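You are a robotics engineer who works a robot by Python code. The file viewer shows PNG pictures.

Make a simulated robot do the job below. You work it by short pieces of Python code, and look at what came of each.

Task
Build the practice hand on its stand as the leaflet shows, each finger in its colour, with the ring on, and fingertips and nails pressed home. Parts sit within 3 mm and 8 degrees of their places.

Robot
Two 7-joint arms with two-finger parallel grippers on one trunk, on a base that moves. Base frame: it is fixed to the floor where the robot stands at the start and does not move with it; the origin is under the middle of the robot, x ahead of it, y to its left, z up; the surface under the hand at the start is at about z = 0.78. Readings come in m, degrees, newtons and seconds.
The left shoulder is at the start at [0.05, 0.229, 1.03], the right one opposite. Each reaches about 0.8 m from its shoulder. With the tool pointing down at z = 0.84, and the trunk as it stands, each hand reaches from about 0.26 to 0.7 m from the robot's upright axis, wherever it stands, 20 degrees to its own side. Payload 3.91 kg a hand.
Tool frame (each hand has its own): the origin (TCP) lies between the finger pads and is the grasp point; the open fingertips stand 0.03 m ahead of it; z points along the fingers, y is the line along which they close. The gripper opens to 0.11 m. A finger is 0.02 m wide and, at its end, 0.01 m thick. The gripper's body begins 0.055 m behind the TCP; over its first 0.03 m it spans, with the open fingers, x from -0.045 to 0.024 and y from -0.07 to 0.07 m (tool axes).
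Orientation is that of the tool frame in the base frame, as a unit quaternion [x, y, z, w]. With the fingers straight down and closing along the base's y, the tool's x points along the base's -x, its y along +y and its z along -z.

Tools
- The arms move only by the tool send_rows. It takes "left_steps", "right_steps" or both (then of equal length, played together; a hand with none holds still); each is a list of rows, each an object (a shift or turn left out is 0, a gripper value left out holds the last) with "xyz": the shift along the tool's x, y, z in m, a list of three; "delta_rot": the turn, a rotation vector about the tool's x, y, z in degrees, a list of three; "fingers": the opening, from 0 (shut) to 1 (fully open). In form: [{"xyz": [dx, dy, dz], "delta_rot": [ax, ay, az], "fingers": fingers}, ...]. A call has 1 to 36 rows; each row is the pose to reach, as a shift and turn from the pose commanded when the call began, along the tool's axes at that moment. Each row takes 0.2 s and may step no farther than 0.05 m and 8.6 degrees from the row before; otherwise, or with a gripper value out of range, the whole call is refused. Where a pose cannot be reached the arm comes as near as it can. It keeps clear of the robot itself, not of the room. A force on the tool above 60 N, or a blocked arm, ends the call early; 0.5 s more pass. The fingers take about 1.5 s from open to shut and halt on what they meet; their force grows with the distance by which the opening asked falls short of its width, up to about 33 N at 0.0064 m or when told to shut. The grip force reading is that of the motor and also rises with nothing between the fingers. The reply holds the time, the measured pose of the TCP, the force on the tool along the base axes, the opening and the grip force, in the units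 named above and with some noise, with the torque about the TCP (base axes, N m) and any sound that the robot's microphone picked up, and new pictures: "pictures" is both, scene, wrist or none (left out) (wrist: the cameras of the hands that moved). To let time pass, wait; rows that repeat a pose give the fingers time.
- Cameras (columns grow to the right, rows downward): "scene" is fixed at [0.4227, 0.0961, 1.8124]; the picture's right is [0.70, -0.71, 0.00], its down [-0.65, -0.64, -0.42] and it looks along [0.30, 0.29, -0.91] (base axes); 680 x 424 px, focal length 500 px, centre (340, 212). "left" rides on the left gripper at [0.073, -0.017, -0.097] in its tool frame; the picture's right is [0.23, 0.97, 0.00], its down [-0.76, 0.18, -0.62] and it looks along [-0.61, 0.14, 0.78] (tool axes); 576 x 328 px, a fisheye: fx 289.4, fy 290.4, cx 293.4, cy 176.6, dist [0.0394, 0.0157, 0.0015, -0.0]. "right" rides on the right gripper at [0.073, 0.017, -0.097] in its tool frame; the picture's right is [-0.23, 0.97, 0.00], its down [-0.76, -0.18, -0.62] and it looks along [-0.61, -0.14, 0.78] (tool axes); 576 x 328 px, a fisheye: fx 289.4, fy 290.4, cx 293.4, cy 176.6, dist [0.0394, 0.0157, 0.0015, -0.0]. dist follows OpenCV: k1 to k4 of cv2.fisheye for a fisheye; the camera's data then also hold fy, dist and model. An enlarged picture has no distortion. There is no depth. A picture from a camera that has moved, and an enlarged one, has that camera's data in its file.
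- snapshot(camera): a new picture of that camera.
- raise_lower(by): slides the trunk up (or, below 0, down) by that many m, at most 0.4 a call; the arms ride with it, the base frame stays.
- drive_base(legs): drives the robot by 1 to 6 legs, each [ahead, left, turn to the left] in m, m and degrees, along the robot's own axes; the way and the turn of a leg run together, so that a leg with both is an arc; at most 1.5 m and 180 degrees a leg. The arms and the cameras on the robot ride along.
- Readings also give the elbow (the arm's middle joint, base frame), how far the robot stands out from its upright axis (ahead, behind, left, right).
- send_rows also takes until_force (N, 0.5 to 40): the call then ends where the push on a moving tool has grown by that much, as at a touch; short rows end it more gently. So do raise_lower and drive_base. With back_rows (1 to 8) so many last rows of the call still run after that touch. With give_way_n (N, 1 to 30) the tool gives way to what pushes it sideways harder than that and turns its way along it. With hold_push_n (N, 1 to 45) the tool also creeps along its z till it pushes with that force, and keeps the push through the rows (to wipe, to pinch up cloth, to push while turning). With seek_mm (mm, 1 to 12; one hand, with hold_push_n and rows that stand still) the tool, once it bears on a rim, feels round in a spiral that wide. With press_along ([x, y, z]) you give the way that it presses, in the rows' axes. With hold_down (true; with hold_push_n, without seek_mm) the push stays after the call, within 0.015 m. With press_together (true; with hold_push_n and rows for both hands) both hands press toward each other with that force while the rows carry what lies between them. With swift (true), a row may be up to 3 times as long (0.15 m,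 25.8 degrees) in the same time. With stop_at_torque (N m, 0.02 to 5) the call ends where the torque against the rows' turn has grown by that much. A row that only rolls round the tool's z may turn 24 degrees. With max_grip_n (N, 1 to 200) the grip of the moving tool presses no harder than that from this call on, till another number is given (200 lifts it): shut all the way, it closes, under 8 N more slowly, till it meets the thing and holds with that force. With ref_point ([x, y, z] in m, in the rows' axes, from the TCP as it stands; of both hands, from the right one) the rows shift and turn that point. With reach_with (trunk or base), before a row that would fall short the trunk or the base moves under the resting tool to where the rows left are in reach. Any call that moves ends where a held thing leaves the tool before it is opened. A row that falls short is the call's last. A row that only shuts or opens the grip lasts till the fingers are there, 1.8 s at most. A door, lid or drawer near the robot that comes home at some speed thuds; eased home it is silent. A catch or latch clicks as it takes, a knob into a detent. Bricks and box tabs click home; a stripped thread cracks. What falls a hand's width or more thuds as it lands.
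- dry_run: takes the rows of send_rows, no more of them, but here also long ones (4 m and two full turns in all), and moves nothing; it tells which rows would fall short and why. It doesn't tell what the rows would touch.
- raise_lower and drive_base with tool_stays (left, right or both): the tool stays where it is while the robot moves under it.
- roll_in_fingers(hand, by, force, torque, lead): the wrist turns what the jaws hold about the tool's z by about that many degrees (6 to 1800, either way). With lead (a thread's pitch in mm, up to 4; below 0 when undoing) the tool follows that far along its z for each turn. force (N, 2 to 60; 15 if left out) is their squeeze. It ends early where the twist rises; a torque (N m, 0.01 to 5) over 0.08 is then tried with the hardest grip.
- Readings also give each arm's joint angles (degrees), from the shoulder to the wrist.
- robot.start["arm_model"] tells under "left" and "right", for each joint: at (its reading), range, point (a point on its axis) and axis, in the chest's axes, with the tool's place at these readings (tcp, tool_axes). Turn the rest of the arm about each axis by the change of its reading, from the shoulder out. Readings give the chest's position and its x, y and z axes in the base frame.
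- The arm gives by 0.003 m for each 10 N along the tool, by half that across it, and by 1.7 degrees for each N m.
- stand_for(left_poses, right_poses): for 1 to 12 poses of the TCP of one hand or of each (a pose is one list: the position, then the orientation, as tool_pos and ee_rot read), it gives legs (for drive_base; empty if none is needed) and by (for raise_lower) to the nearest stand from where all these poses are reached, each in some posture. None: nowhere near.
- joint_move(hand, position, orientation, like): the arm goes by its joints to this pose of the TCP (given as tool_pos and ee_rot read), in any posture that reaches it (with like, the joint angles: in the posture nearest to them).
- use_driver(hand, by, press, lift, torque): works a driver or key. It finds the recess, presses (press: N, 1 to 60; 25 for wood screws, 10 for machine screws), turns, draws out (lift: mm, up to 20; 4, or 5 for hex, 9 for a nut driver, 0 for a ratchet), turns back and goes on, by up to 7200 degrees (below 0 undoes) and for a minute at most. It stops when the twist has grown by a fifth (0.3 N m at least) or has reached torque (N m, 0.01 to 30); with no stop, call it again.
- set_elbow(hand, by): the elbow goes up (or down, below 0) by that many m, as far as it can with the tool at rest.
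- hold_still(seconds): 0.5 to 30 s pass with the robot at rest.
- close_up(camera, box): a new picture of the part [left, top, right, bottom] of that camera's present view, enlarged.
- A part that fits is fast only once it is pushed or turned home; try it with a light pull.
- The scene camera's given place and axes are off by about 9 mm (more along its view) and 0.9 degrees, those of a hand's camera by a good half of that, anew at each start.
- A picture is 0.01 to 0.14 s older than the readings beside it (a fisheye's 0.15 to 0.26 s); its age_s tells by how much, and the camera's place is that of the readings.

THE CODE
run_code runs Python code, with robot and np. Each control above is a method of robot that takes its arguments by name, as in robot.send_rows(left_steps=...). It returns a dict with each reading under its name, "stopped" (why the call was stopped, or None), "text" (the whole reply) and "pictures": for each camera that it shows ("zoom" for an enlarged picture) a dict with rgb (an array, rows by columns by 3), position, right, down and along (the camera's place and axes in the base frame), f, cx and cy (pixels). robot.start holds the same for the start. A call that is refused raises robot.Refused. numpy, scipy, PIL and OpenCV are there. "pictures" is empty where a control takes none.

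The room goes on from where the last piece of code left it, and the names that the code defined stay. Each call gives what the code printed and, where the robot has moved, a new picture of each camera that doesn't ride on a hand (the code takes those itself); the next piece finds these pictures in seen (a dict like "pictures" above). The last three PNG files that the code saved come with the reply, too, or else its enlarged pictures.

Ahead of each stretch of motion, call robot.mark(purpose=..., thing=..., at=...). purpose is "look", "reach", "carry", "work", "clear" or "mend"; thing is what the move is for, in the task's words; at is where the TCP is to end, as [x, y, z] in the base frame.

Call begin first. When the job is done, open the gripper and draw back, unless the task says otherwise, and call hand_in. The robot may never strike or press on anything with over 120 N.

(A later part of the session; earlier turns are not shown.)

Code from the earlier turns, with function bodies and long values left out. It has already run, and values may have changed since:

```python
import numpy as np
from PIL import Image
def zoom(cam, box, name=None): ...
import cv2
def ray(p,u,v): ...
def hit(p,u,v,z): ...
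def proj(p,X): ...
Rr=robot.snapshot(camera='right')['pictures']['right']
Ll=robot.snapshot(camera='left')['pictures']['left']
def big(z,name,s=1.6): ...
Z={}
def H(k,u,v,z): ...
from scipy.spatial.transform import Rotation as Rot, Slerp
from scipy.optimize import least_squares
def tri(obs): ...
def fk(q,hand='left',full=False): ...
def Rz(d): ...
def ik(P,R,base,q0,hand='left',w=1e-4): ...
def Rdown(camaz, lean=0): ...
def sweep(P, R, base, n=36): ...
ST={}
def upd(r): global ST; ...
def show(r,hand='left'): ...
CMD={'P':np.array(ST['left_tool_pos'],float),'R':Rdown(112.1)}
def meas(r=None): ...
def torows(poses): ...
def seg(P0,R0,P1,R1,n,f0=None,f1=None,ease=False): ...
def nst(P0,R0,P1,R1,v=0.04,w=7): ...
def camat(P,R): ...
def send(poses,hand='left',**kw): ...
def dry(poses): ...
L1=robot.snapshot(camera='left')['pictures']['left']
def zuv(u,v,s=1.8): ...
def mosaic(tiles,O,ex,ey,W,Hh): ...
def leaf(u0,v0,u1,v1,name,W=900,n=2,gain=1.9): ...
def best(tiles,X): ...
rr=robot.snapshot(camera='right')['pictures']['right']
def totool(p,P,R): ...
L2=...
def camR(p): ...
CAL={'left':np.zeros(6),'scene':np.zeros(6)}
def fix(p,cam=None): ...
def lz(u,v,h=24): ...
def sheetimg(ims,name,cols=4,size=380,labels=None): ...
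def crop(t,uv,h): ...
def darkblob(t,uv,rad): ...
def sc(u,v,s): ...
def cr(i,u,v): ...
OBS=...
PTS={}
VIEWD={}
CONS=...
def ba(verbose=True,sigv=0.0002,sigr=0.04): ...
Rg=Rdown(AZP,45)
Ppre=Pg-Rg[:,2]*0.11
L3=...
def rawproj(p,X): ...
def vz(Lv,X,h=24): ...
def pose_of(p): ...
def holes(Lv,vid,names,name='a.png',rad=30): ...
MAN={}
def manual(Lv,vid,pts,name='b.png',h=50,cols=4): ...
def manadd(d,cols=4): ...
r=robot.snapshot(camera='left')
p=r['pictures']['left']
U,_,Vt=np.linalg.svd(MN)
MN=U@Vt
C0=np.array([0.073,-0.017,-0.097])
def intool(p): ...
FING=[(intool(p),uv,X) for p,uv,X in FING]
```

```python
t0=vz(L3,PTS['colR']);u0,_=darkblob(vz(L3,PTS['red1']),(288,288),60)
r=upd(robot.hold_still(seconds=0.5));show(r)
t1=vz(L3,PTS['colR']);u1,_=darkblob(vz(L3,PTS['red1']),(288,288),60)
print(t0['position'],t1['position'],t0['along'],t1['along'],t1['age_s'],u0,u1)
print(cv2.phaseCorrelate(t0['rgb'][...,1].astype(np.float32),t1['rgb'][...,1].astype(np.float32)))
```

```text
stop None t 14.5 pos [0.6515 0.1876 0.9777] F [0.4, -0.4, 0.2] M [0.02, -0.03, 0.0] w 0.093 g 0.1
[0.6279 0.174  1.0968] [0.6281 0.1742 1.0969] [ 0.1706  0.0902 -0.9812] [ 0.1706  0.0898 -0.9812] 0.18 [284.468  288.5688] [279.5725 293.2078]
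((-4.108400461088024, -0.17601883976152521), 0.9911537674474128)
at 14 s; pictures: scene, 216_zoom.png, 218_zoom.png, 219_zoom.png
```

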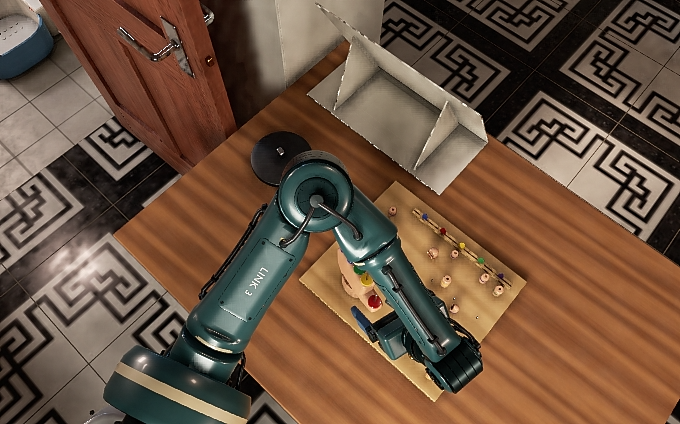

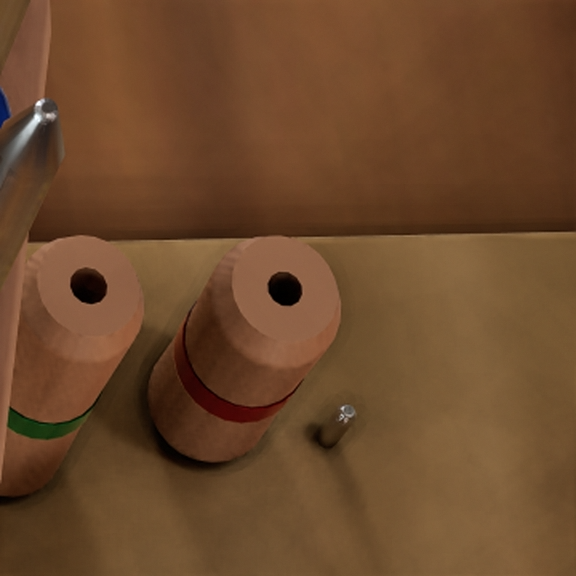

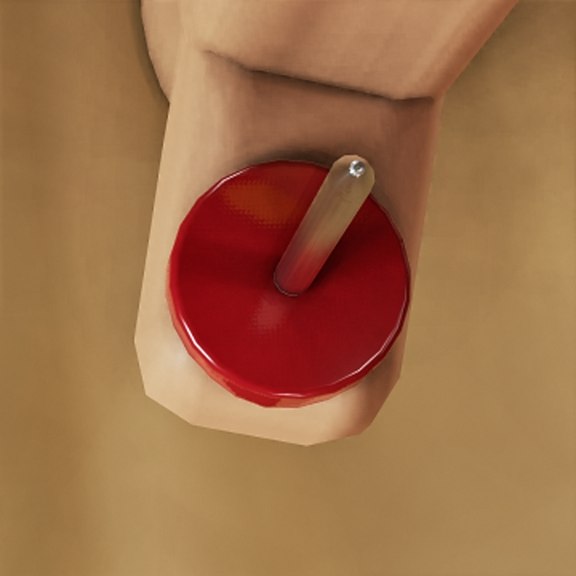

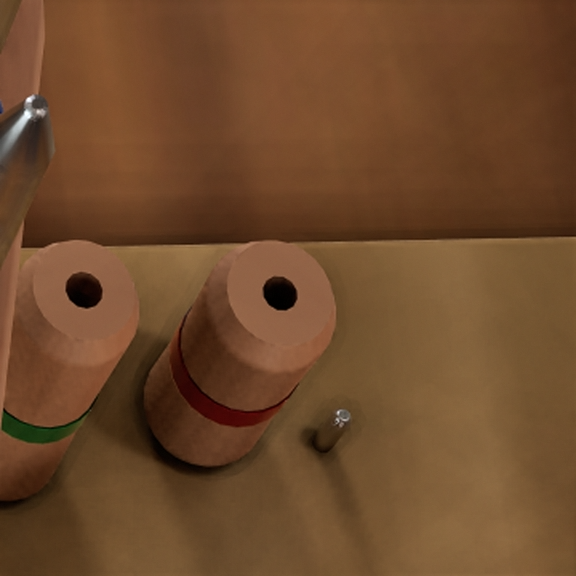

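```python
def match(t_old,uv_old,t_new,uv_guess,h=25,s=25):
    tp=crop(t_old,uv_old,h);c0=np.round(uv_guess);sr=crop(t_new,c0,h+s)
    m=cv2.matchTemplate(sr,tp,cv2.TM_CCOEFF_NORMED);j,i=np.unravel_index(m.argmax(),m.shape)
    def sub(a,b,c): return 0.5*(a-c)/(a-2*b+c) if a-2*b+c<0 else 0
    dx=sub(m[j,i-1],m[j,i],m[j,i+1]) if 0<i<m.shape[1]-1 else 0;dy=sub(m[j-1,i],m[j,i],m[j+1,i]) if 0<j<m.shape[0]-1 else 0
    return c0+np.array([i+dx-s,j+dy-s]),m.max()
L3=robot.snapshot(camera='left')['pictures']['left']
new=[]
for o in OBS:
    if o[2]==3 and o[1]=='left':
        t=vz(L3,PTS[o[0]]);g_=np.array([(o[4][0]-o[3]['cx'])/o[3]['f']*t['f']+t['cx'],(o[4][1]-o[3]['cy'])/o[3]['f']*t['f']+t['cy']])
        uv,q=match(o[3],o[4],t,g_);print(o[0],(uv-g_).round(1),round(q,2));new.append((o[0],'left',3,t,uv))
OBS[:]=[o for o in OBS if not(o[2]==3 and o[1]=='left')]+new
import inspect
VS={1:(0.002,0.2),2:(0.002,0.2)}
def ba(verbose=False,sigv=0.0003,sigr=0.04,only=None):
    vs={}
    for o in OBS: vs.setdefault(o[0],set()).add(o[2])
    names=sorted(n for n in vs if len(vs[n])>=2)
    ob=[o for o in OBS if o[0] in names]
    views=sorted({o[2] for o in ob if o[1]=='left'})
    X0=[PTS[n] if n in PTS else tri([(fix(p),*uv) for m,c_,vi,p,uv in ob if m==n])[0] for n in names]
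    x0=np.r_[CAL['left'],CAL['scene'],np.ravel([VIEWD.get(v,np.zeros(6)) for v in views]),np.ravel(X0),[0.03,0.01]]
    nv=len(views);ni={n:i for i,n in enumerate(names)};vi_={v:i for i,v in enumerate(views)}
    sv=np.array([[VS.get(v,(sigv,sigr))[0]]*3+[np.radians(VS.get(v,(sigv,sigr))[1])]*3 for v in views])
    Rg=np.array([camR(o[3]) for o in ob]);Pg=np.array([o[3]['position'] for o in ob])
    nrm_=np.array([[(o[4][0]-o[3]['cx'])/o[3]['f'],(o[4][1]-o[3]['cy'])/o[3]['f']] for o in ob])
    isL=np.array([o[1]=='left' for o in ob]);iv=np.array([vi_.get(o[2],0) for o in ob]);ip=np.array([ni[o[0]] for o in ob])
    sg=np.where(isL,0.0007,0.00025)
    FP=np.array([f_[2] for f_ in FING]);FN=np.array([np.array([uv[0]-p['cx'],uv[1]-p['cy']])/p['f'] for p,uv,_ in FING])
    def res(x,parts=False):
        cl,cs=x[:6],x[6:12];vd=x[12:12+6*nv].reshape(-1,6);X=x[12+6*nv:-2].reshape(-1,3)
        d=np.where(isL[:,None],cl+vd[iv],cs)
        Xc=np.einsum('nji,nj->ni',Rg,X[ip]-Pg)-d[:,:3];Xc=Rot.from_rotvec(d[:,3:]).inv().apply(Xc)
        e=(Xc[:,:2]/Xc[:,2:]-nrm_)
        r=[(e/sg[:,None]).ravel(),cl[:3]/0.004,cl[3:]/np.radians(0.5),cs[:3]/0.009,cs[3:]/np.radians(0.9),(vd/sv).ravel()]
        Xt=np.c_[np.sign(FP[:,0])*x[-1],FP[:,1],np.full(len(FP),x[-2])];Xf=Rot.from_rotvec(cl[3:]).inv().apply((Xt-C0)@MN.T-cl[:3])
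        fe=((Xf[:,:2]/Xf[:,2:]-FN)/0.003).ravel()
        r+=[fe,np.array([(x[-2]-0.03)/0.001,(x[-1]-0.01)/0.0005])]
        for k,a_,b_ in CONS:
            if a_ in ni and b_ in ni:
                dd=X[ni[a_]]-X[ni[b_]];r.append(dd[:2]/0.0002 if k=='xy' else dd[2:]/0.0003)
        if parts: return e*Xc[:,2:]*1000,fe
        return np.concatenate(r)
    s=least_squares(res,x0,x_scale=0.001,loss='soft_l1',f_scale=2,max_nfev=60)
    x=s.x;CAL['left']=x[:6];CAL['scene']=x[6:12]
    for n in names: PTS[n]=x[12+6*nv+3*ni[n]:][:3].copy()
    for v in views: VIEWD[v]=x[12+6*vi_[v]:][:6]
    cov=np.linalg.inv(s.jac.T@s.jac);sd=np.sqrt(np.diag(cov));e,fe=res(x,True)
    print('left',(x[:3]*1000).round(2),np.degrees(x[3:6]).round(2),'sd',(sd[:3]*1000).round(2),np.degrees(sd[3:6]).round(2),'scene',(x[6:9]*1000).round(1),np.degrees(x[9:12]).round(2),'fing',x[-2:])
    print('rms mm',np.sqrt((e**2).mean()).round(3),'worst',[(ob[i][0],ob[i][2],e[i].round(2).tolist()) for i in np.argsort(-np.abs(e).max(1))[:4]])
    print({k:np.r_[VIEWD[k][:3]*1000,np.degrees(VIEWD[k][3:])].round(2).tolist() for k in views[-5:]})
    for n in names:
        if verbose or (only and n in only): print(n,PTS[n],(sd[12+6*nv+3*ni[n]:][:3]*1000).round(1))
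ba(True)
```

```text
greenL [-4.6  4.3] 1.0
red1 [-4.8  4.4] 0.99
blueS [-5.4  3.8] 1.0
blueL [-4.7  2.7] 0.99
rodY [-10.1  -3.4] 0.97
rodR [-5.3 -1.7] 0.98
c00 [-2.   5.7] 0.99
c10 [-6.3  5. ] 0.99
rk1 [-4.9  2.9] 0.97
rk2 [-4.2  3.3] 0.94
colR [-4.1 -0.1] 0.99
colY [-5.8 -1. ] 0.96
colG [-6.1  0.4] 0.96
colB [-6.9  1.5] 0.93
left [-2.28  5.37  1.02] [0.09 0.35 0.3 ] sd [0.38 0.74 0.91] [0.14 0.1  0.18] scene [  0.4 -10.4  12.1] [ 0.04  0.75 -0.58] fing [0.0297 0.0098]
rms mm 0.106 worst [('rk1', 1, [0.43, 0.2]), ('rk2', 1, [-0.33, -0.24]), ('colY', 0, [-0.02, -0.29]), ('colB', 0, [-0.02, -0.29])]
{1: [-0.83, 0.02, -0.18, 0.01, -0.08, -0.01], 2: [-0.27, -1.37, -1.04, 0.15, 0.01, -0.04], 3: [-0.01, 0.06, 0.01, -0.01, 0.0, 0.0]}
blueL [0.7943 0.2902 0.8232] [1.1 1.2 2. ]
blueS [0.8554 0.3376 0.808 ] [1.4 1.5 2.1]
c00 [0.6042 0.3739 0.785 ] [0.8 1.5 2.1]
c10 [0.9246 0.389  0.7849] [1.8 1.7 2.1]
colB [0.6798 0.297  0.924 ] [0.6 1.1 1.4]
colG [0.6739 0.2734 0.926 ] [0.6 1.  1.5]
colP [0.6857 0.3204 0.918 ] [0.7 1.2 1.5]
colR [0.6598 0.2177 0.8753] [0.5 0.8 1.7]
colY [0.6681 0.2501 0.9237] [0.5 1.  1.6]
greenL [0.7361 0.3459 0.8273] [0.9 1.4 1.9]
purpleS [0.8761 0.1759 0.8028] [1.8 1.1 3.3]
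red1 [0.7704 0.3528 0.8172] [1.  1.4 2. ]
rk1 [0.9006 0.3079 0.7936] [1.7 1.4 2.1]
rk2 [0.8865 0.3068 0.7939] [1.6 1.4 2.1]
rodB [0.6798 0.2968 0.9953] [0.6 1.1 1.2]
rodG [0.6739 0.2734 1.0046] [0.6 1.  1.2]
rodP [0.6856 0.3204 0.9729] [0.7 1.2 1.3]
rodR [0.6598 0.2177 0.9173] [0.5 0.8 1.5]
rodY [0.6681 0.2502 0.9888] [0.5 1.  1.2]
yellowL [0.8134 0.1505 0.8208] [1.2 1.  2.5]
at 14 s; pictures: 233_zoom.png, 234_zoom.png, 235_zoom.png
```

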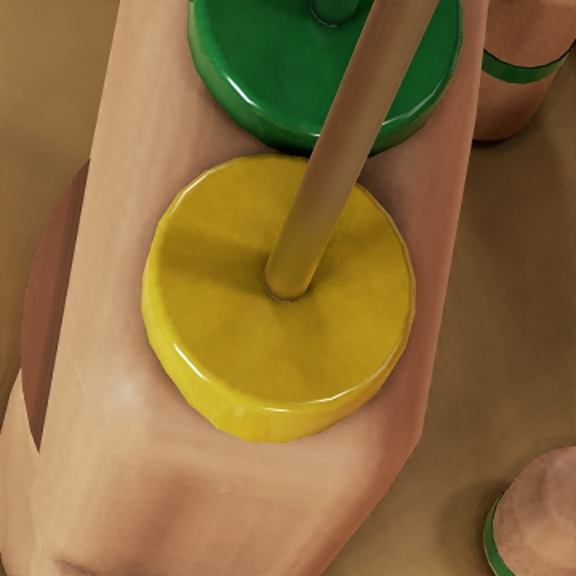

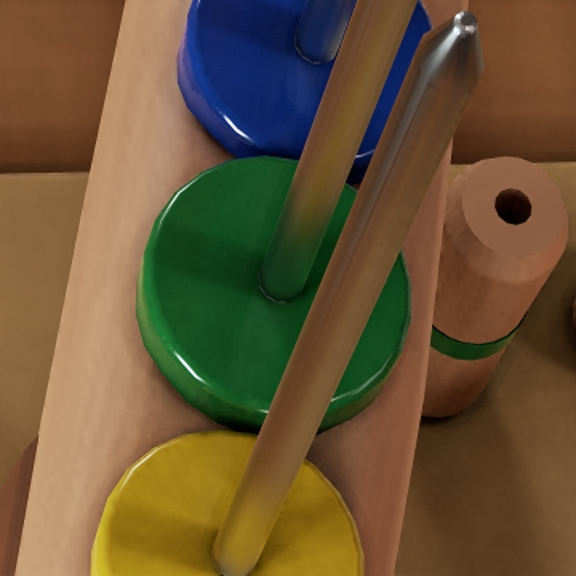

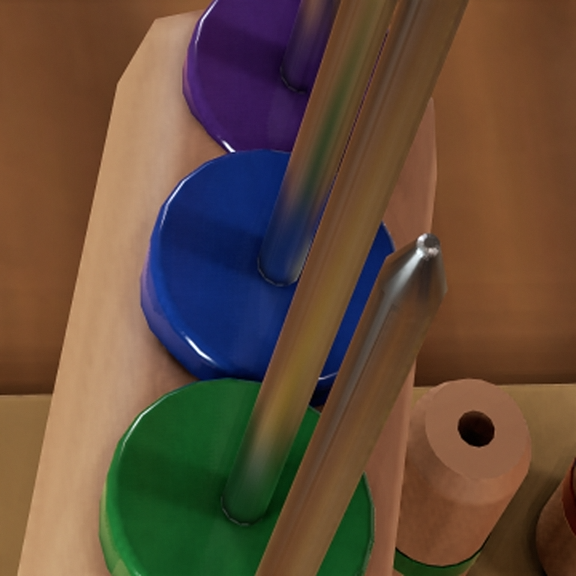

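```python
OFF={'P':np.zeros(3),'R':np.eye(3)}
def snap():
    return robot.snapshot(camera='left')['pictures']['left']
def sync(L=None):
    L=L or snap();P,R=pose_of(L);OFF['P']=P-CMD['P'];OFF['R']=R@CMD['R'].T
    return L
def cur(): return CMD['P']+OFF['P'],OFF['R']@CMD['R']
def tocmd(P,R): return np.array(P,float)-OFF['P'],OFF['R'].T@R
def path(wps,v=0.04,w=7.5,blend=0.03,settle=True,vend=None):
    """wps: list of (P,R,opening in m or None[,speed]) in the picture frame; gives rows' poses"""
    K=[(CMD['P'],CMD['R'],GR['f'],v)]
    for wp in wps:
        P,R=tocmd(wp[0],wp[1]);f=K[-1][2] if wp[2] is None else wp[2]/0.11
        K.append((P,R,f,wp[3] if len(wp)>3 else v))
    # dense polyline with rounded corners
    N=60;Ps=[];Qs=[];Fs=[];Vs=[];idx=[]
    for i in range(len(K)-1):
        sl=Slerp([0,1],Rot.from_matrix([K[i][1],K[i+1][1]]))
        for s in np.arange(N)/N:
            Ps.append(K[i][0]+(K[i+1][0]-K[i][0])*s);Qs.append(sl(s));Fs.append(K[i][2]+(K[i+1][2]-K[i][2])*s);Vs.append(K[i+1][3])
    Ps.append(K[-1][0]);Qs.append(Rot.from_matrix(K[-1][1]));Fs.append(K[-1][2]);Vs.append(K[-1][3]);Ps=np.array(Ps)
    for i in range(1,len(K)-1):
        la=np.linalg.norm(K[i][0]-K[i-1][0]);lb=np.linalg.norm(K[i+1][0]-K[i][0])
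        if la<1e-4 or lb<1e-4: continue
        b=min(blend,0.45*la,0.45*lb);na=int(b/la*N);nb=int(b/lb*N)
        if na<1 or nb<1: continue
        A,B,C=Ps[i*N-na].copy(),K[i][0],Ps[i*N+nb].copy()
        ts=np.r_[np.linspace(0,.5,na+1)[:-1],np.linspace(.5,1,nb+1)]
        Ps[i*N-na:i*N+nb+1]=(1-ts)[:,None]**2*A+2*(ts*(1-ts))[:,None]*B+ts[:,None]**2*C
    Q=Rot.concatenate(Qs)
    dc=np.maximum(np.linalg.norm(np.diff(Ps,axis=0),axis=1)/np.array(Vs[:-1]),np.degrees((Q[:-1].inv()*Q[1:]).magnitude())/w)+1e-6
    cum=np.r_[0,np.cumsum(dc)];T=cum[-1]
    head=[0.5];tail=[0.55,0.2,0.02] if settle else [0.5]
    if T<sum(head)+sum(tail): steps=np.array(head+tail);steps*=T/steps.sum()
    else:
        n=int(np.ceil(T-sum(head)-sum(tail)));steps=np.array(head+[1]*n+tail,float);steps*=T/steps.sum()
    sl=Slerp(cum,Q);out=[]
    for c_ in np.minimum(np.cumsum(steps),T):
        out.append((np.array([np.interp(c_,cum,Ps[:,k]) for k in range(3)]),sl(c_).as_matrix(),float(np.interp(c_,cum,Fs))))
    return out
GR={'f':0.85}
def go(wps,check=True,**kw):
    pk={k:kw.pop(k) for k in list(kw) if k in('v','w','blend','settle')}
    poses=path(wps,**pk)
    if all(wp[2] is None for wp in wps): poses=[(P,R,None) for P,R,f in poses]
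    assert len(poses)<=36,len(poses)
    if check:
        t=dry(poses)
        if not t.startswith('every'): raise RuntimeError(t)
    r=send(poses,**kw)
    if poses[-1][2] is not None: GR['f']=poses[-1][2]
    show(r);return r
def grip(wd,**kw):
    r=send([(CMD['P'],CMD['R'],wd/0.11)],**kw);GR['f']=wd/0.11;show(r);return r
sync(L3);print(OFF['P'])
d=PTS['colP']-PTS['colR'];AZP=np.degrees(np.arctan2(d[1],d[0]));erow=np.r_[d[:2]/np.linalg.norm(d[:2]),0]
WC=(PTS['rodB']+PTS['rodG'])/2
Rg=Rdown(AZP,45);Pg=np.r_[WC[:2],0.899]-erow*0.0245
robot.mark(purpose='reach',thing='palm',at=Pg.tolist())
r=go([(Pg,Rg,0.052)],v=0.025)
L4=snap();print(pose_of(L4)[0]-Pg,np.degrees(Rot.from_matrix(pose_of(L4)[1]@Rg.T).as_rotvec()),pose_of(L4)[0]-meas()[0]);big(L4,'a.png',2)
```

```text
[-0.0035  0.0015  0.001 ]
stop None t 16.7 pos [0.6732 0.2621 0.8988] F [0.3, 0.1, 1.3] M [0.03, -0.03, -0.01] w 0.0517 g 0.2
[ 0.0009 -0.0005 -0.001 ] [-0.3644  0.1829 -0.187 ] [-0.0014 -0.0012 -0.0008]
at 17 s; pictures: scene, a.png
```

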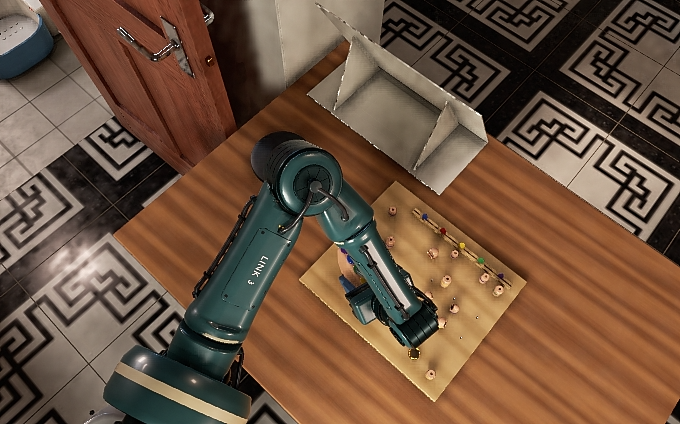

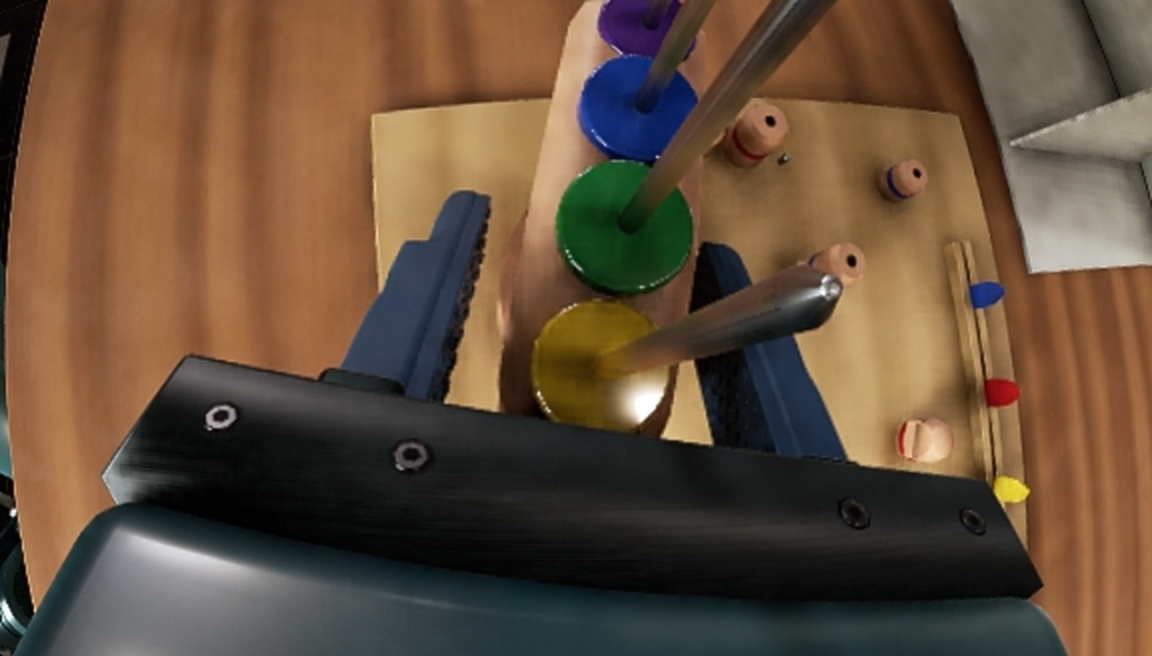

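```python
holes(L4,4,['red1','blueS','blueL'],rad=35)
manual(L4,4,{n:PTS[n] for n in ['c00','c10','rk1','rk2']},cols=4)
manual(L4,4,{n:PTS[n] for n in ['rodY','colY','colG','colB']},'c.png',h=201)
```

```text
at 17 s; pictures: a.png, b.png, c.png
```

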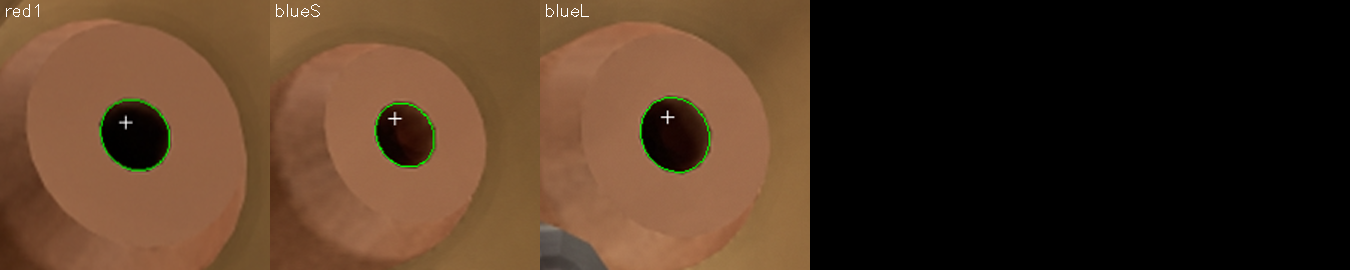

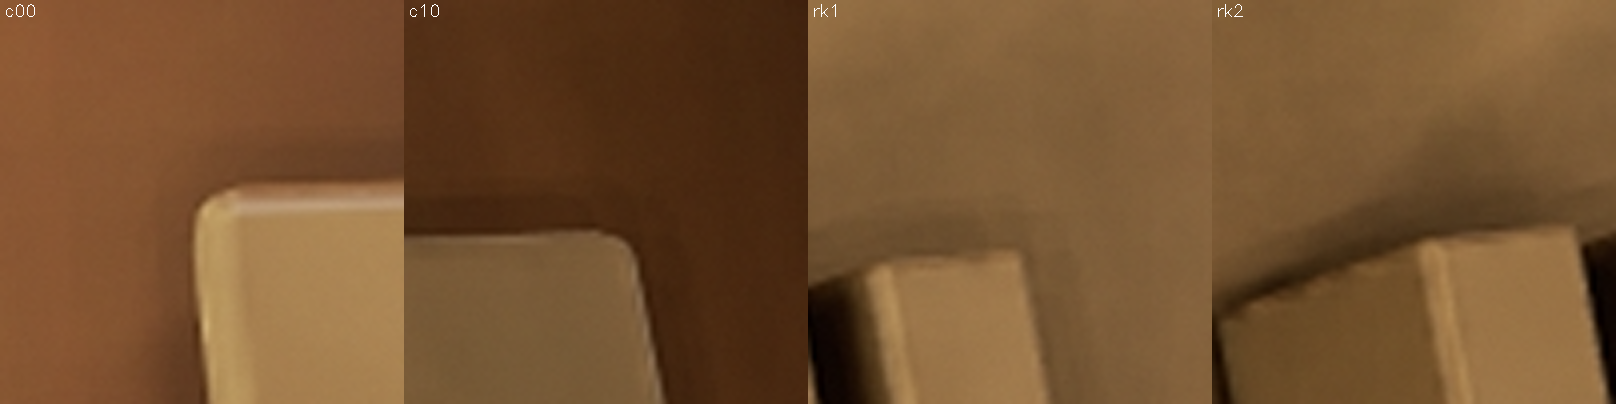

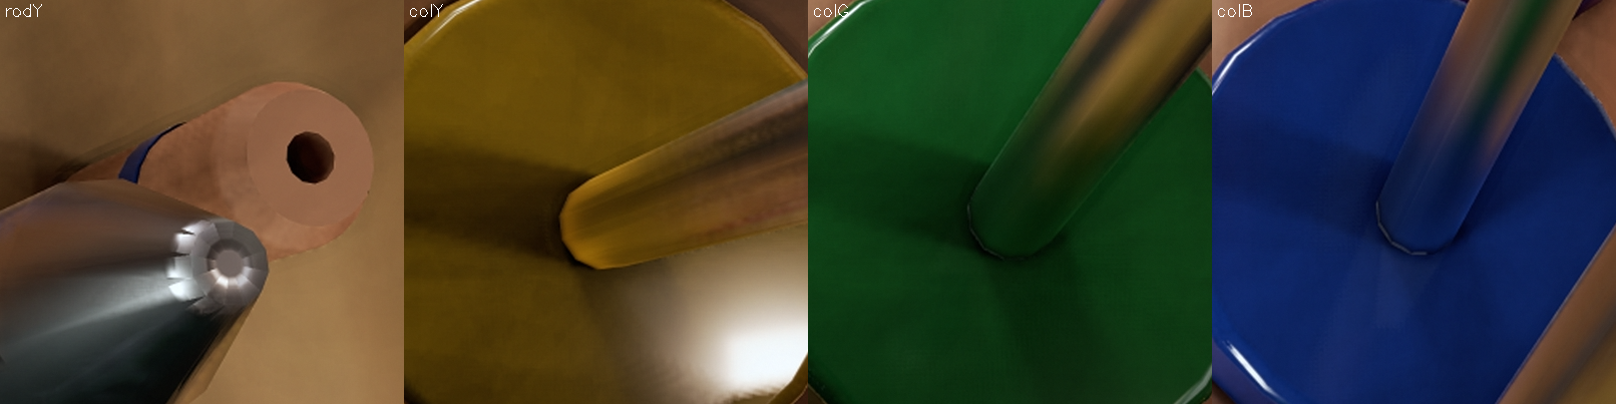

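```python
manadd(dict(c00=(214,198),c10=(628,240),rk1=(1021,250),rk2=(1425,240),rodY=(229,263),colY=(606,222),colG=(1015,212),colB=(1423,208)))
BA_SRC=None
import types
def ba(verbose=False,sigv=0.0004,sigr=0.05,only=None):
    vs={}
    for o in OBS: vs.setdefault(o[0],set()).add(o[2])
    names=sorted(n for n in vs if len(vs[n])>=2)
    ob=[o for o in OBS if o[0] in names]
    views=sorted({o[2] for o in ob if o[1]=='left'})
    X0=np.array([PTS[n] if n in PTS else tri([(fix(p),*uv) for m,c_,vi,p,uv in ob if m==n])[0] for n in names])
    x0=np.r_[CAL['left'],CAL['scene'],np.ravel([VIEWD.get(v,np.zeros(6)) for v in views]),np.ravel(X0),[0.03,0.01]]
    nv=len(views);ni={n:i for i,n in enumerate(names)};vi_={v:i for i,v in enumerate(views)}
    sv=np.array([[VS.get(v,(sigv,sigr))[0]]*3+[np.radians(VS.get(v,(sigv,sigr))[1])]*3 for v in views])
    Rg=np.array([camR(o[3]) for o in ob]);Pg=np.array([o[3]['position'] for o in ob])
    nrm_=np.array([[(o[4][0]-o[3]['cx'])/o[3]['f'],(o[4][1]-o[3]['cy'])/o[3]['f']] for o in ob])
    isL=np.array([o[1]=='left' for o in ob]);iv=np.array([vi_.get(o[2],0) for o in ob]);ip=np.array([ni[o[0]] for o in ob])
    dist=np.linalg.norm(X0[ip]-Pg,axis=1);sg=np.hypot(np.where(isL,0.0005,0.0002),0.00012/dist)
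    FP=np.array([f_[2] for f_ in FING]);FN=np.array([np.array([uv[0]-p['cx'],uv[1]-p['cy']])/p['f'] for p,uv,_ in FING])
    def res(x,parts=False):
        cl,cs=x[:6],x[6:12];vd=x[12:12+6*nv].reshape(-1,6);X=x[12+6*nv:-2].reshape(-1,3)
        d=np.where(isL[:,None],cl+vd[iv],cs)
        Xc=np.einsum('nji,nj->ni',Rg,X[ip]-Pg)-d[:,:3];Xc=Rot.from_rotvec(d[:,3:]).inv().apply(Xc)
        e=(Xc[:,:2]/Xc[:,2:]-nrm_)
        r=[(e/sg[:,None]).ravel(),cl[:3]/0.004,cl[3:]/np.radians(0.5),cs[:3]/0.009,cs[3:]/np.radians(0.9),(vd/sv).ravel()]
        Xt=np.c_[np.sign(FP[:,0])*x[-1],FP[:,1],np.full(len(FP),x[-2])];Xf=Rot.from_rotvec(cl[3:]).inv().apply((Xt-C0)@MN.T-cl[:3])
        fe=((Xf[:,:2]/Xf[:,2:]-FN)/0.003).ravel()
        r+=[fe,np.array([(x[-2]-0.03)/0.001,(x[-1]-0.01)/0.0005])]
        for k,a_,b_ in CONS:
            if a_ in ni and b_ in ni:
                dd=X[ni[a_]]-X[ni[b_]];r.append(dd[:2]/0.0002 if k=='xy' else dd[2:]/0.0003)
        if parts: return e*Xc[:,2:]*1000,fe
        return np.concatenate(r)
    s=least_squares(res,x0,x_scale=0.001,loss='soft_l1',f_scale=2,max_nfev=40)
    x=s.x;CAL['left']=x[:6];CAL['scene']=x[6:12]
    for n in names: PTS[n]=x[12+6*nv+3*ni[n]:][:3].copy()
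    for v in views: VIEWD[v]=x[12+6*vi_[v]:][:6]
    cov=np.linalg.inv(s.jac.T@s.jac);sd=np.sqrt(np.diag(cov));e,fe=res(x,True)
    print('left',(x[:3]*1000).round(2),np.degrees(x[3:6]).round(2),'sd',(sd[:3]*1000).round(2),np.degrees(sd[3:6]).round(2),'scene',(x[6:9]*1000).round(1),np.degrees(x[9:12]).round(2),'fing',x[-2:])
    print('rms mm',np.sqrt((e**2).mean()).round(3),'worst',[(ob[i][0],ob[i][2],e[i].round(2).tolist()) for i in np.argsort(-np.abs(e).max(1))[:4]])
    print({k:np.r_[VIEWD[k][:3]*1000,np.degrees(VIEWD[k][3:])].round(2).tolist() for k in views[-5:]})
    for n in names:
        if verbose or (only and n in only): print(n,PTS[n],(sd[12+6*nv+3*ni[n]:][:3]*1000).round(1))
ba(only=['rodP','rodB','rodG','rodY','rodR','colP','colB','colG','colY','colR','c00'])
P4,R4=pose_of(L4)
for n in ['rodY','colY','colG','colB']: print(n,R4.T@(PTS[n]-P4)*1000)
robot.mark(purpose='reach',thing='palm',at=Pg.tolist())
r=grip(0.0)
L5=snap();big(L5,'a.png',2)
manual(L5,5,{n:PTS[n] for n in ['rodY','colY','colG','colB']},'c.png',h=201)
print(pose_of(L5)[0]-P4)
```

```text
left [-2.34  5.18  1.1 ] [0.04 0.37 0.27] sd [0.35 0.7  0.9 ] [0.12 0.09 0.17] scene [ 0.5 -9.9 14.3] [ 0.04  0.79 -0.48] fing [0.0298 0.0098]
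rms mm 0.105 worst [('rk2', 1, [-0.45, -0.2]), ('rk1', 1, [0.41, 0.18]), ('colB', 0, [-0.02, -0.38]), ('c00', 2, [-0.0, -0.26])]
{1: [-0.4, 0.38, 0.39, -0.02, -0.04, 0.04], 2: [-0.39, -0.74, -0.76, 0.18, -0.01, 0.09], 3: [0.01, 0.19, -0.12, -0.02, -0.01, 0.1], 4: [-0.01, -0.12, 0.11, 0.01, 0.01, -0.12]}
c00 [0.6046 0.3733 0.7857] [0.6 1.1 1.5]
colB [0.6798 0.2964 0.9246] [0.5 0.8 1.1]
colG [0.6739 0.273  0.9265] [0.5 0.8 1.2]
colP [0.6857 0.3197 0.9185] [0.5 0.9 1.2]
colR [0.6597 0.2174 0.8759] [0.4 0.8 1.3]
colY [0.6678 0.2494 0.9249] [0.4 0.8 1.1]
rodB [0.6799 0.2963 0.9956] [0.5 0.8 1.1]
rodG [0.6739 0.2729 1.0048] [0.5 0.8 1.1]
rodP [0.6857 0.3197 0.9732] [0.5 0.9 1.1]
rodR [0.6597 0.2174 0.9179] [0.4 0.7 1.2]
rodY [0.6678 0.2495 0.9895] [0.5 0.8 1. ]
rodY [ 55.7538  -1.1677 -73.6248]
colY [ 10.2682  -1.0241 -27.658 ]
colG [ 28.7713  -1.0173 -11.7673]
colB [44.6552 -1.0459  6.61  ]
stop None t 17.5 pos [0.6731 0.2621 0.8989] F [0.0, -0.4, -0.1] M [-0.03, 0.02, -0.01] w 0.0319 g 33.8
[-0.0001 -0.      0.0001]
at 18 s; pictures: scene, a.png, c.png
```

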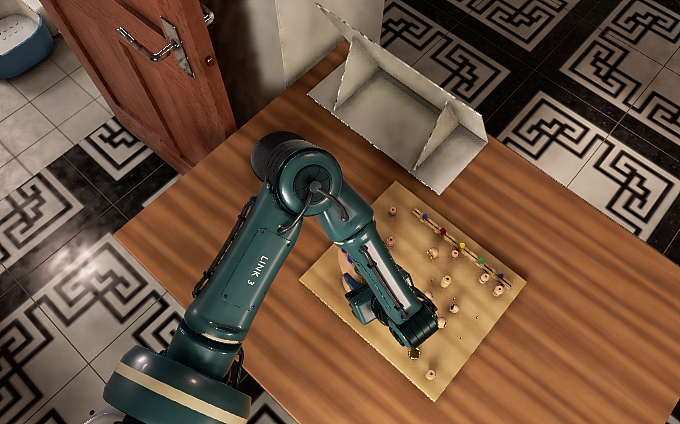

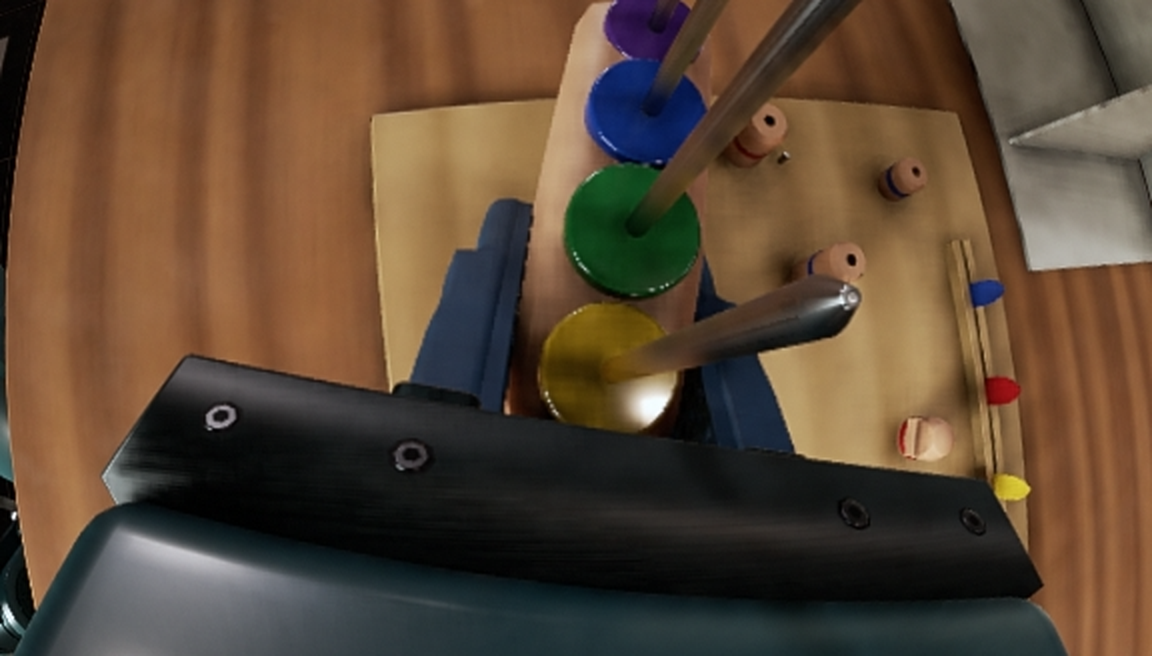

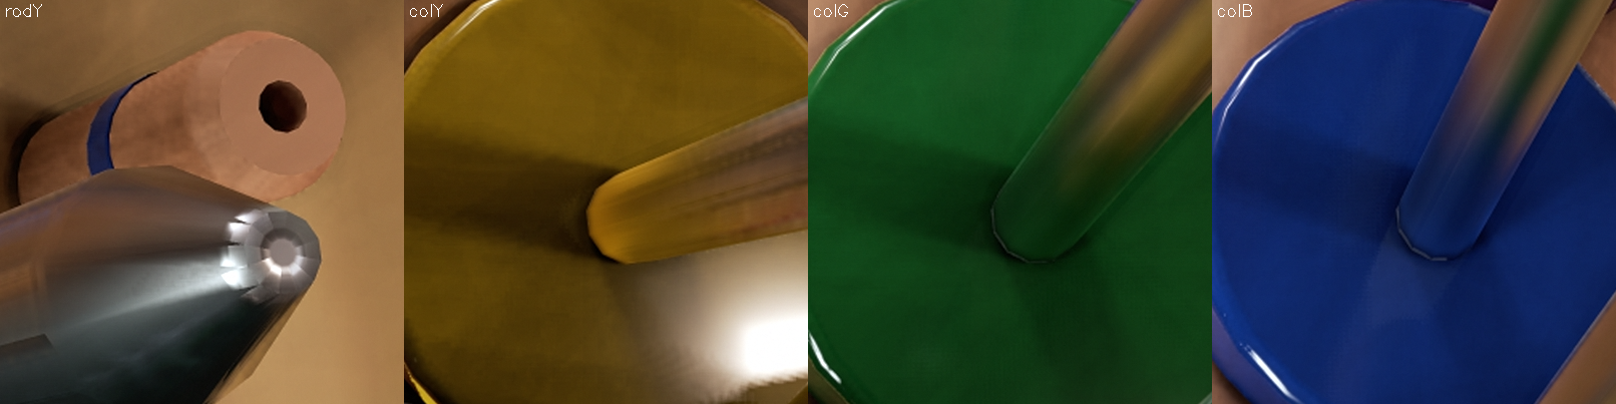

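```python
PALM0={n:PTS[n].copy() for n in PTS if n[:3] in('rod','col')}
d=PTS['rodP']-PTS['rodR'];erow0=np.r_[d[:2]/np.linalg.norm(d[:2]),0];W0=np.r_[((PTS['rodB']+PTS['rodG'])/2)[:2],PTS['c00'][2]]
Rp0=np.c_[erow0,np.cross([0,0,1],erow0),[0,0,1]]
PM={n:Rp0.T@(X-W0) for n,X in PALM0.items()}
for n in PM: print(n,PM[n]*1000)
fd=fix(Z['d'])
pc=np.array([hit(fd,*sc(*uv,1.6),0.817) for uv in [(499,264),(539,244),(574,294),(536,317)]]);PEG=pc.mean(0);d=(pc[0]+pc[1]-pc[2]-pc[3]);AZS=np.degrees(np.arctan2(d[1],d[0]));print(PEG,AZS,hit(fd,*sc(549,349,1.6),0.793))
sync(L5);P5,R5=cur()
es=np.array([np.cos(np.radians(AZS)),np.sin(np.radians(AZS)),0]);en=np.array([es[1],-es[0],0])
Rc=Rdown(AZS,45)
Pw=np.r_[PEG[:2],P5[2]+0.055]-es*(0.0245+0.085)+en*0.045
robot.mark(purpose='carry',thing='palm',at=Pw.tolist())
r=go([(P5+[0,0,0.07],R5,None,0.025),(Pw,Rc,None)],v=0.04,blend=0.025)
print(r['left_joint angles'])
L6=snap();big(L6,'a.png',2)
t6=vz(L6,PEG);big(t6,'b.png',1.5)
manual(L6,6,{n:pose_of(L6)[0]+pose_of(L6)[1]@(R4.T@(PALM0[n]-P4)+[0,0.0011,0]) for n in ['rodY','colY','colG','colB']},'c.png',h=201)
```

```text
colB [ 12.1744   0.0468 138.9072]
colP [ 36.2365   0.077  132.7779]
colR [-69.3798   0.1216  90.172 ]
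rodB [ 12.0321  -0.0186 209.8845]
rodG [-12.0321   0.0186 219.0648]
rodP [ 36.2093   0.1193 187.4791]
rodR [-69.376    0.1193 132.1807]
colG [-12.0392   0.0632 140.8386]
colY [-36.3714   0.1209 139.1605]
rodY [-36.2622   0.1654 203.828 ]
[0.7789 0.6166 0.817 ] 77.79676102825849 [0.7762 0.6125 0.793 ]
stop None t 20.4 pos [0.8029 0.501  0.9535] F [0.1, 1.0, -1.7] M [-0.03, 0.02, -0.01] w 0.0319 g 33.2
[17.9, 130.9, -77.2, 97.7, 87.6, -63.6, -51.1]
at 20 s; pictures: scene, a.png, b.png, c.png
```

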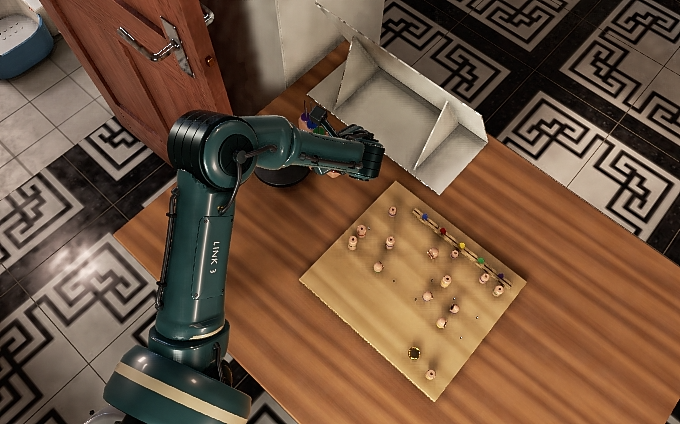

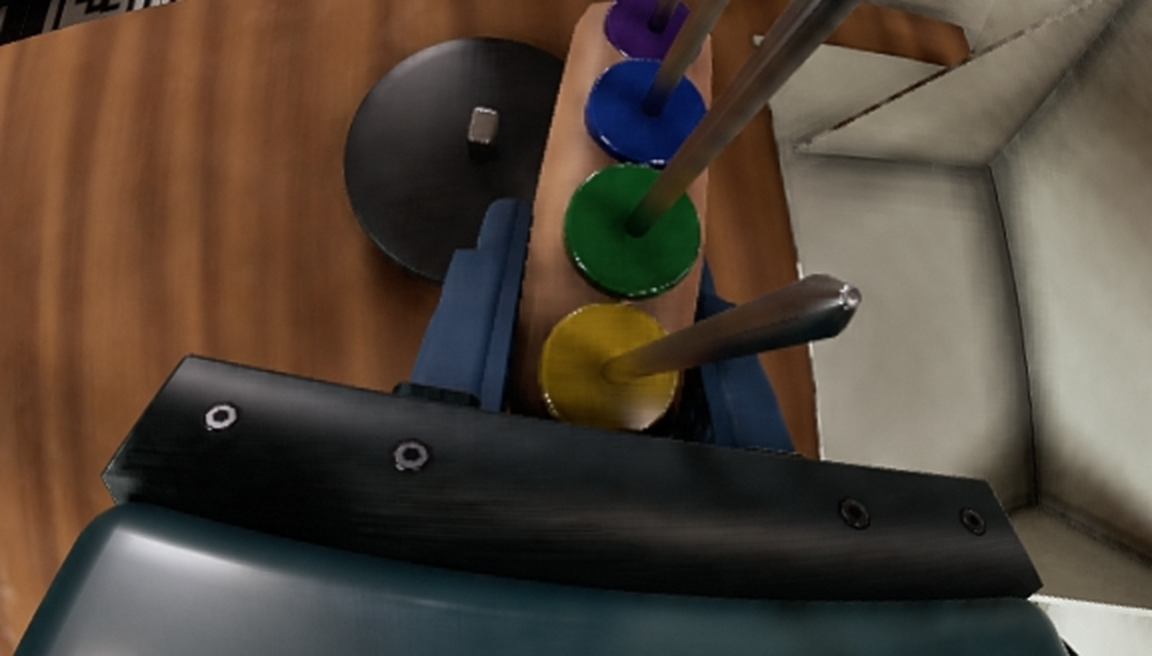

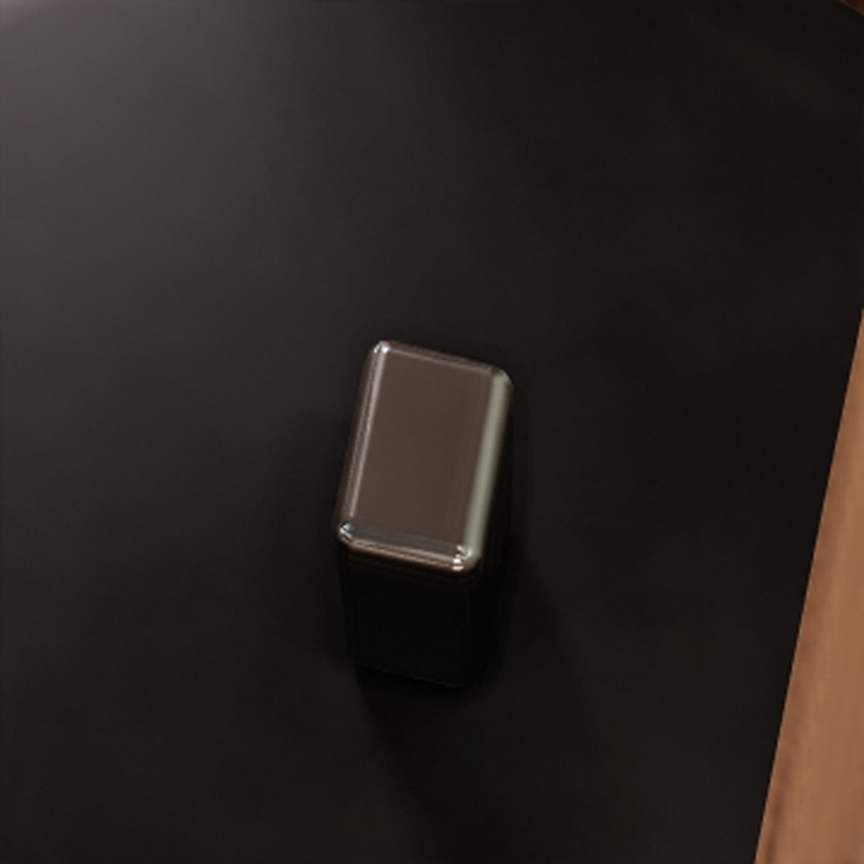

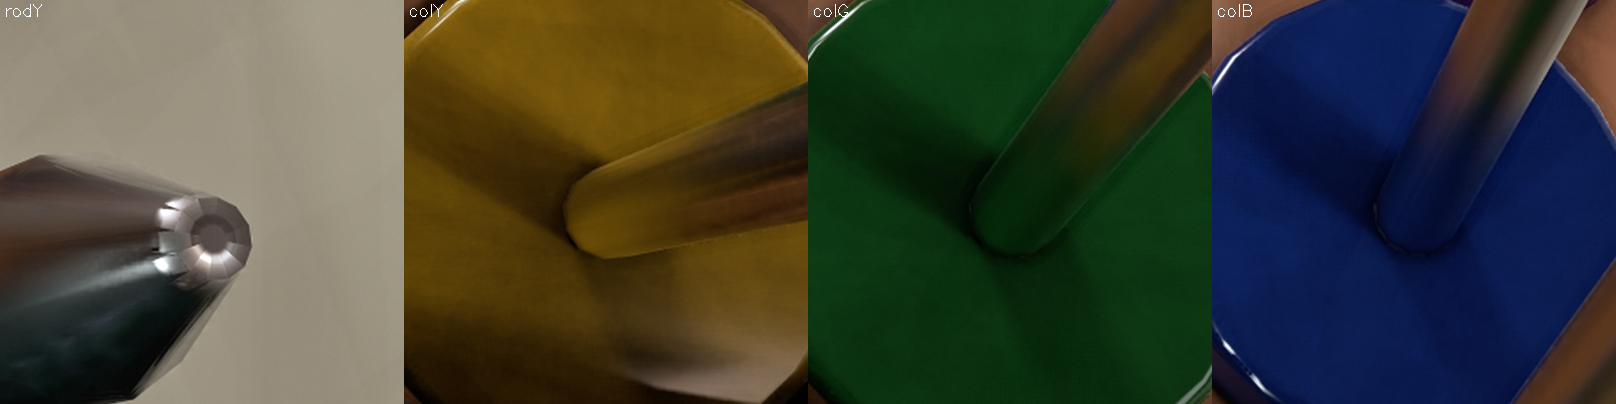

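```python
manobs={}
def manget(d):
    out={}
    for n,(u,v) in d.items():
        vid,t,uv0,h=MAN[n];out[n]=(t,uv0+sc(u%404,v%404,404/(2*h+1))-h)
    return out
po=manget(dict(rodY=(212,236),colY=(610,213),colG=(1018,211),colB=(1422,209)))
P6,R6=pose_of(L6)
Wt=R4.T@(W0-P4);Rt=R4.T@Rp0
def res(x):
    R=Rt@Rot.from_rotvec(x[3:]).as_matrix();o=[]
    for n,(t,uv) in po.items():
        X=P6+R6@(Wt+x[:3]+R@PM[n]);o+=list((proj(fix(t),X)-uv)/t['f']*np.linalg.norm(X-t['position'])/0.0001)
    return np.r_[o,x[:3]/0.002,x[3:]/np.radians(0.3)]
s=least_squares(res,np.zeros(6),x_scale=1e-3);Wt6=Wt+s.x[:3];Rt6=Rt@Rot.from_rotvec(s.x[3:]).as_matrix();print('palm in tool',Wt6*1000,s.x[:3]*1000,np.degrees(s.x[3:]),s.fun.round(1))
print('palm axes now',R6@Rt6)
def edgepts(t,pts,nrm,score,L=12):
    out=[]
    for p,n in zip(pts,nrm):
        ss=np.arange(-L,L+.01,0.5);xy=(p+ss[:,None]*n).astype(np.float32)
        if xy.min()<1 or xy[:,0].max()>score.shape[1]-2 or xy[:,1].max()>score.shape[0]-2: out.append((p,0));continue
        v=cv2.remap(score,xy[:,:1],xy[:,1:],cv2.INTER_LINEAR).ravel();g=np.gradient(v);i=g.argmax()
        lo,hi=max(i-3,0),min(i+4,len(g));wv=np.clip(g[lo:hi],0,None)**2
        out.append((p+n*(ss[lo:hi]@wv)/max(wv.sum(),1e-9),g[i]))
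    return np.array([o[0] for o in out]),np.array([o[1] for o in out])
def revolve(c,prof,n=120):
    a=np.arange(n)*2*np.pi/n
    return np.concatenate([np.c_[c[0]+r*np.cos(a),c[1]+r*np.sin(a),np.full(n,c[2]+z)] for r,z in prof])
def standm(x): return revolve([x[0],x[1],x[2]],[(x[3]-0.002,0),(x[3]-0.0006,-0.0006),(x[3],-0.002),(x[3],-x[4]+0.002),(x[3]-0.002,-x[4])],360)
ts=zoom('left',[165,10,290,150]);x=np.array([0.7765,0.6135,0.793,0.0735,0.012]);data=[];ims=[]
for it,L in enumerate((25,8)):
    data=[];ims=[]
    for t,ok in((Z['d'],lambda a:np.ones_like(a,bool)),(ts,lambda a:(a>118)&(a<305))):
        ft=fix(t);q=proj(ft,standm(x));an=np.arange(0,360,4.);N=np.c_[np.cos(np.radians(an)),np.sin(np.radians(an))]
        p0=q[(q@N.T).argmax(0)];im=t['rgb'].astype(np.float32);sco=cv2.GaussianBlur(im[...,0]-im[...,2],(0,0),0.8)
        pe,g=edgepts(t,p0,N,sco,L);m=ok(an)&(g>1.2);data.append((ft,pe[m],N[m]))
        v=t['rgb'].copy()
        for p in pe[m]: cv2.circle(v,tuple(int(round(k)) for k in p),2,(0,255,0),-1)
        ims.append(v)
    def res(x): return np.concatenate([((proj(ft,standm(x))@N.T).max(0)-(pe*N).sum(1))/ft['f']*np.linalg.norm(x[:3]-ft['position'])*1000 for ft,pe,N in data])
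    s=least_squares(res,x,x_scale=1e-3,loss='soft_l1',f_scale=0.2);x=s.x;print(x,np.sqrt((s.fun**2).mean()),[len(d[1]) for d in data])
STAND=x
Image.fromarray(ims[0]).save('a.png');Image.fromarray(ims[1]).save('b.png')
Image.fromarray(cv2.resize(crop(Z['d'],(335,185),50),(808,808),interpolation=cv2.INTER_CUBIC)).save('c.png')
print(tri([(fix(t6),*sc(423,448,1.5)),(fd,*sc(536,279,1.6))]))
```

```text
palm in tool [-61.5209   1.0901  96.5583] [ 0.029   1.8528 -0.4056] [-0.162  -0.079  -0.1802] [ 0.2  0.1  0.2 -0.2 -0.4 -0.1 -0.1  0.2  0.   0.9 -0.2 -0.5 -0.3 -0.6]
palm axes now [[ 0.2107 -0.9775 -0.0056]
 [ 0.9775  0.2107 -0.0086]
 [ 0.0096 -0.0036  0.9999]]
[0.7772 0.6147 0.7928 0.073  0.015 ] 0.3477560225279675 [90, 47]
[0.7772 0.6147 0.7928 0.073  0.0149] 0.3087177410438545 [90, 47]
(array([0.7768, 0.6138, 0.8228]), [1.5399679424920614e-05, 1.539967942483633e-05])
at 20 s; pictures: a.png, b.png, c.png
```

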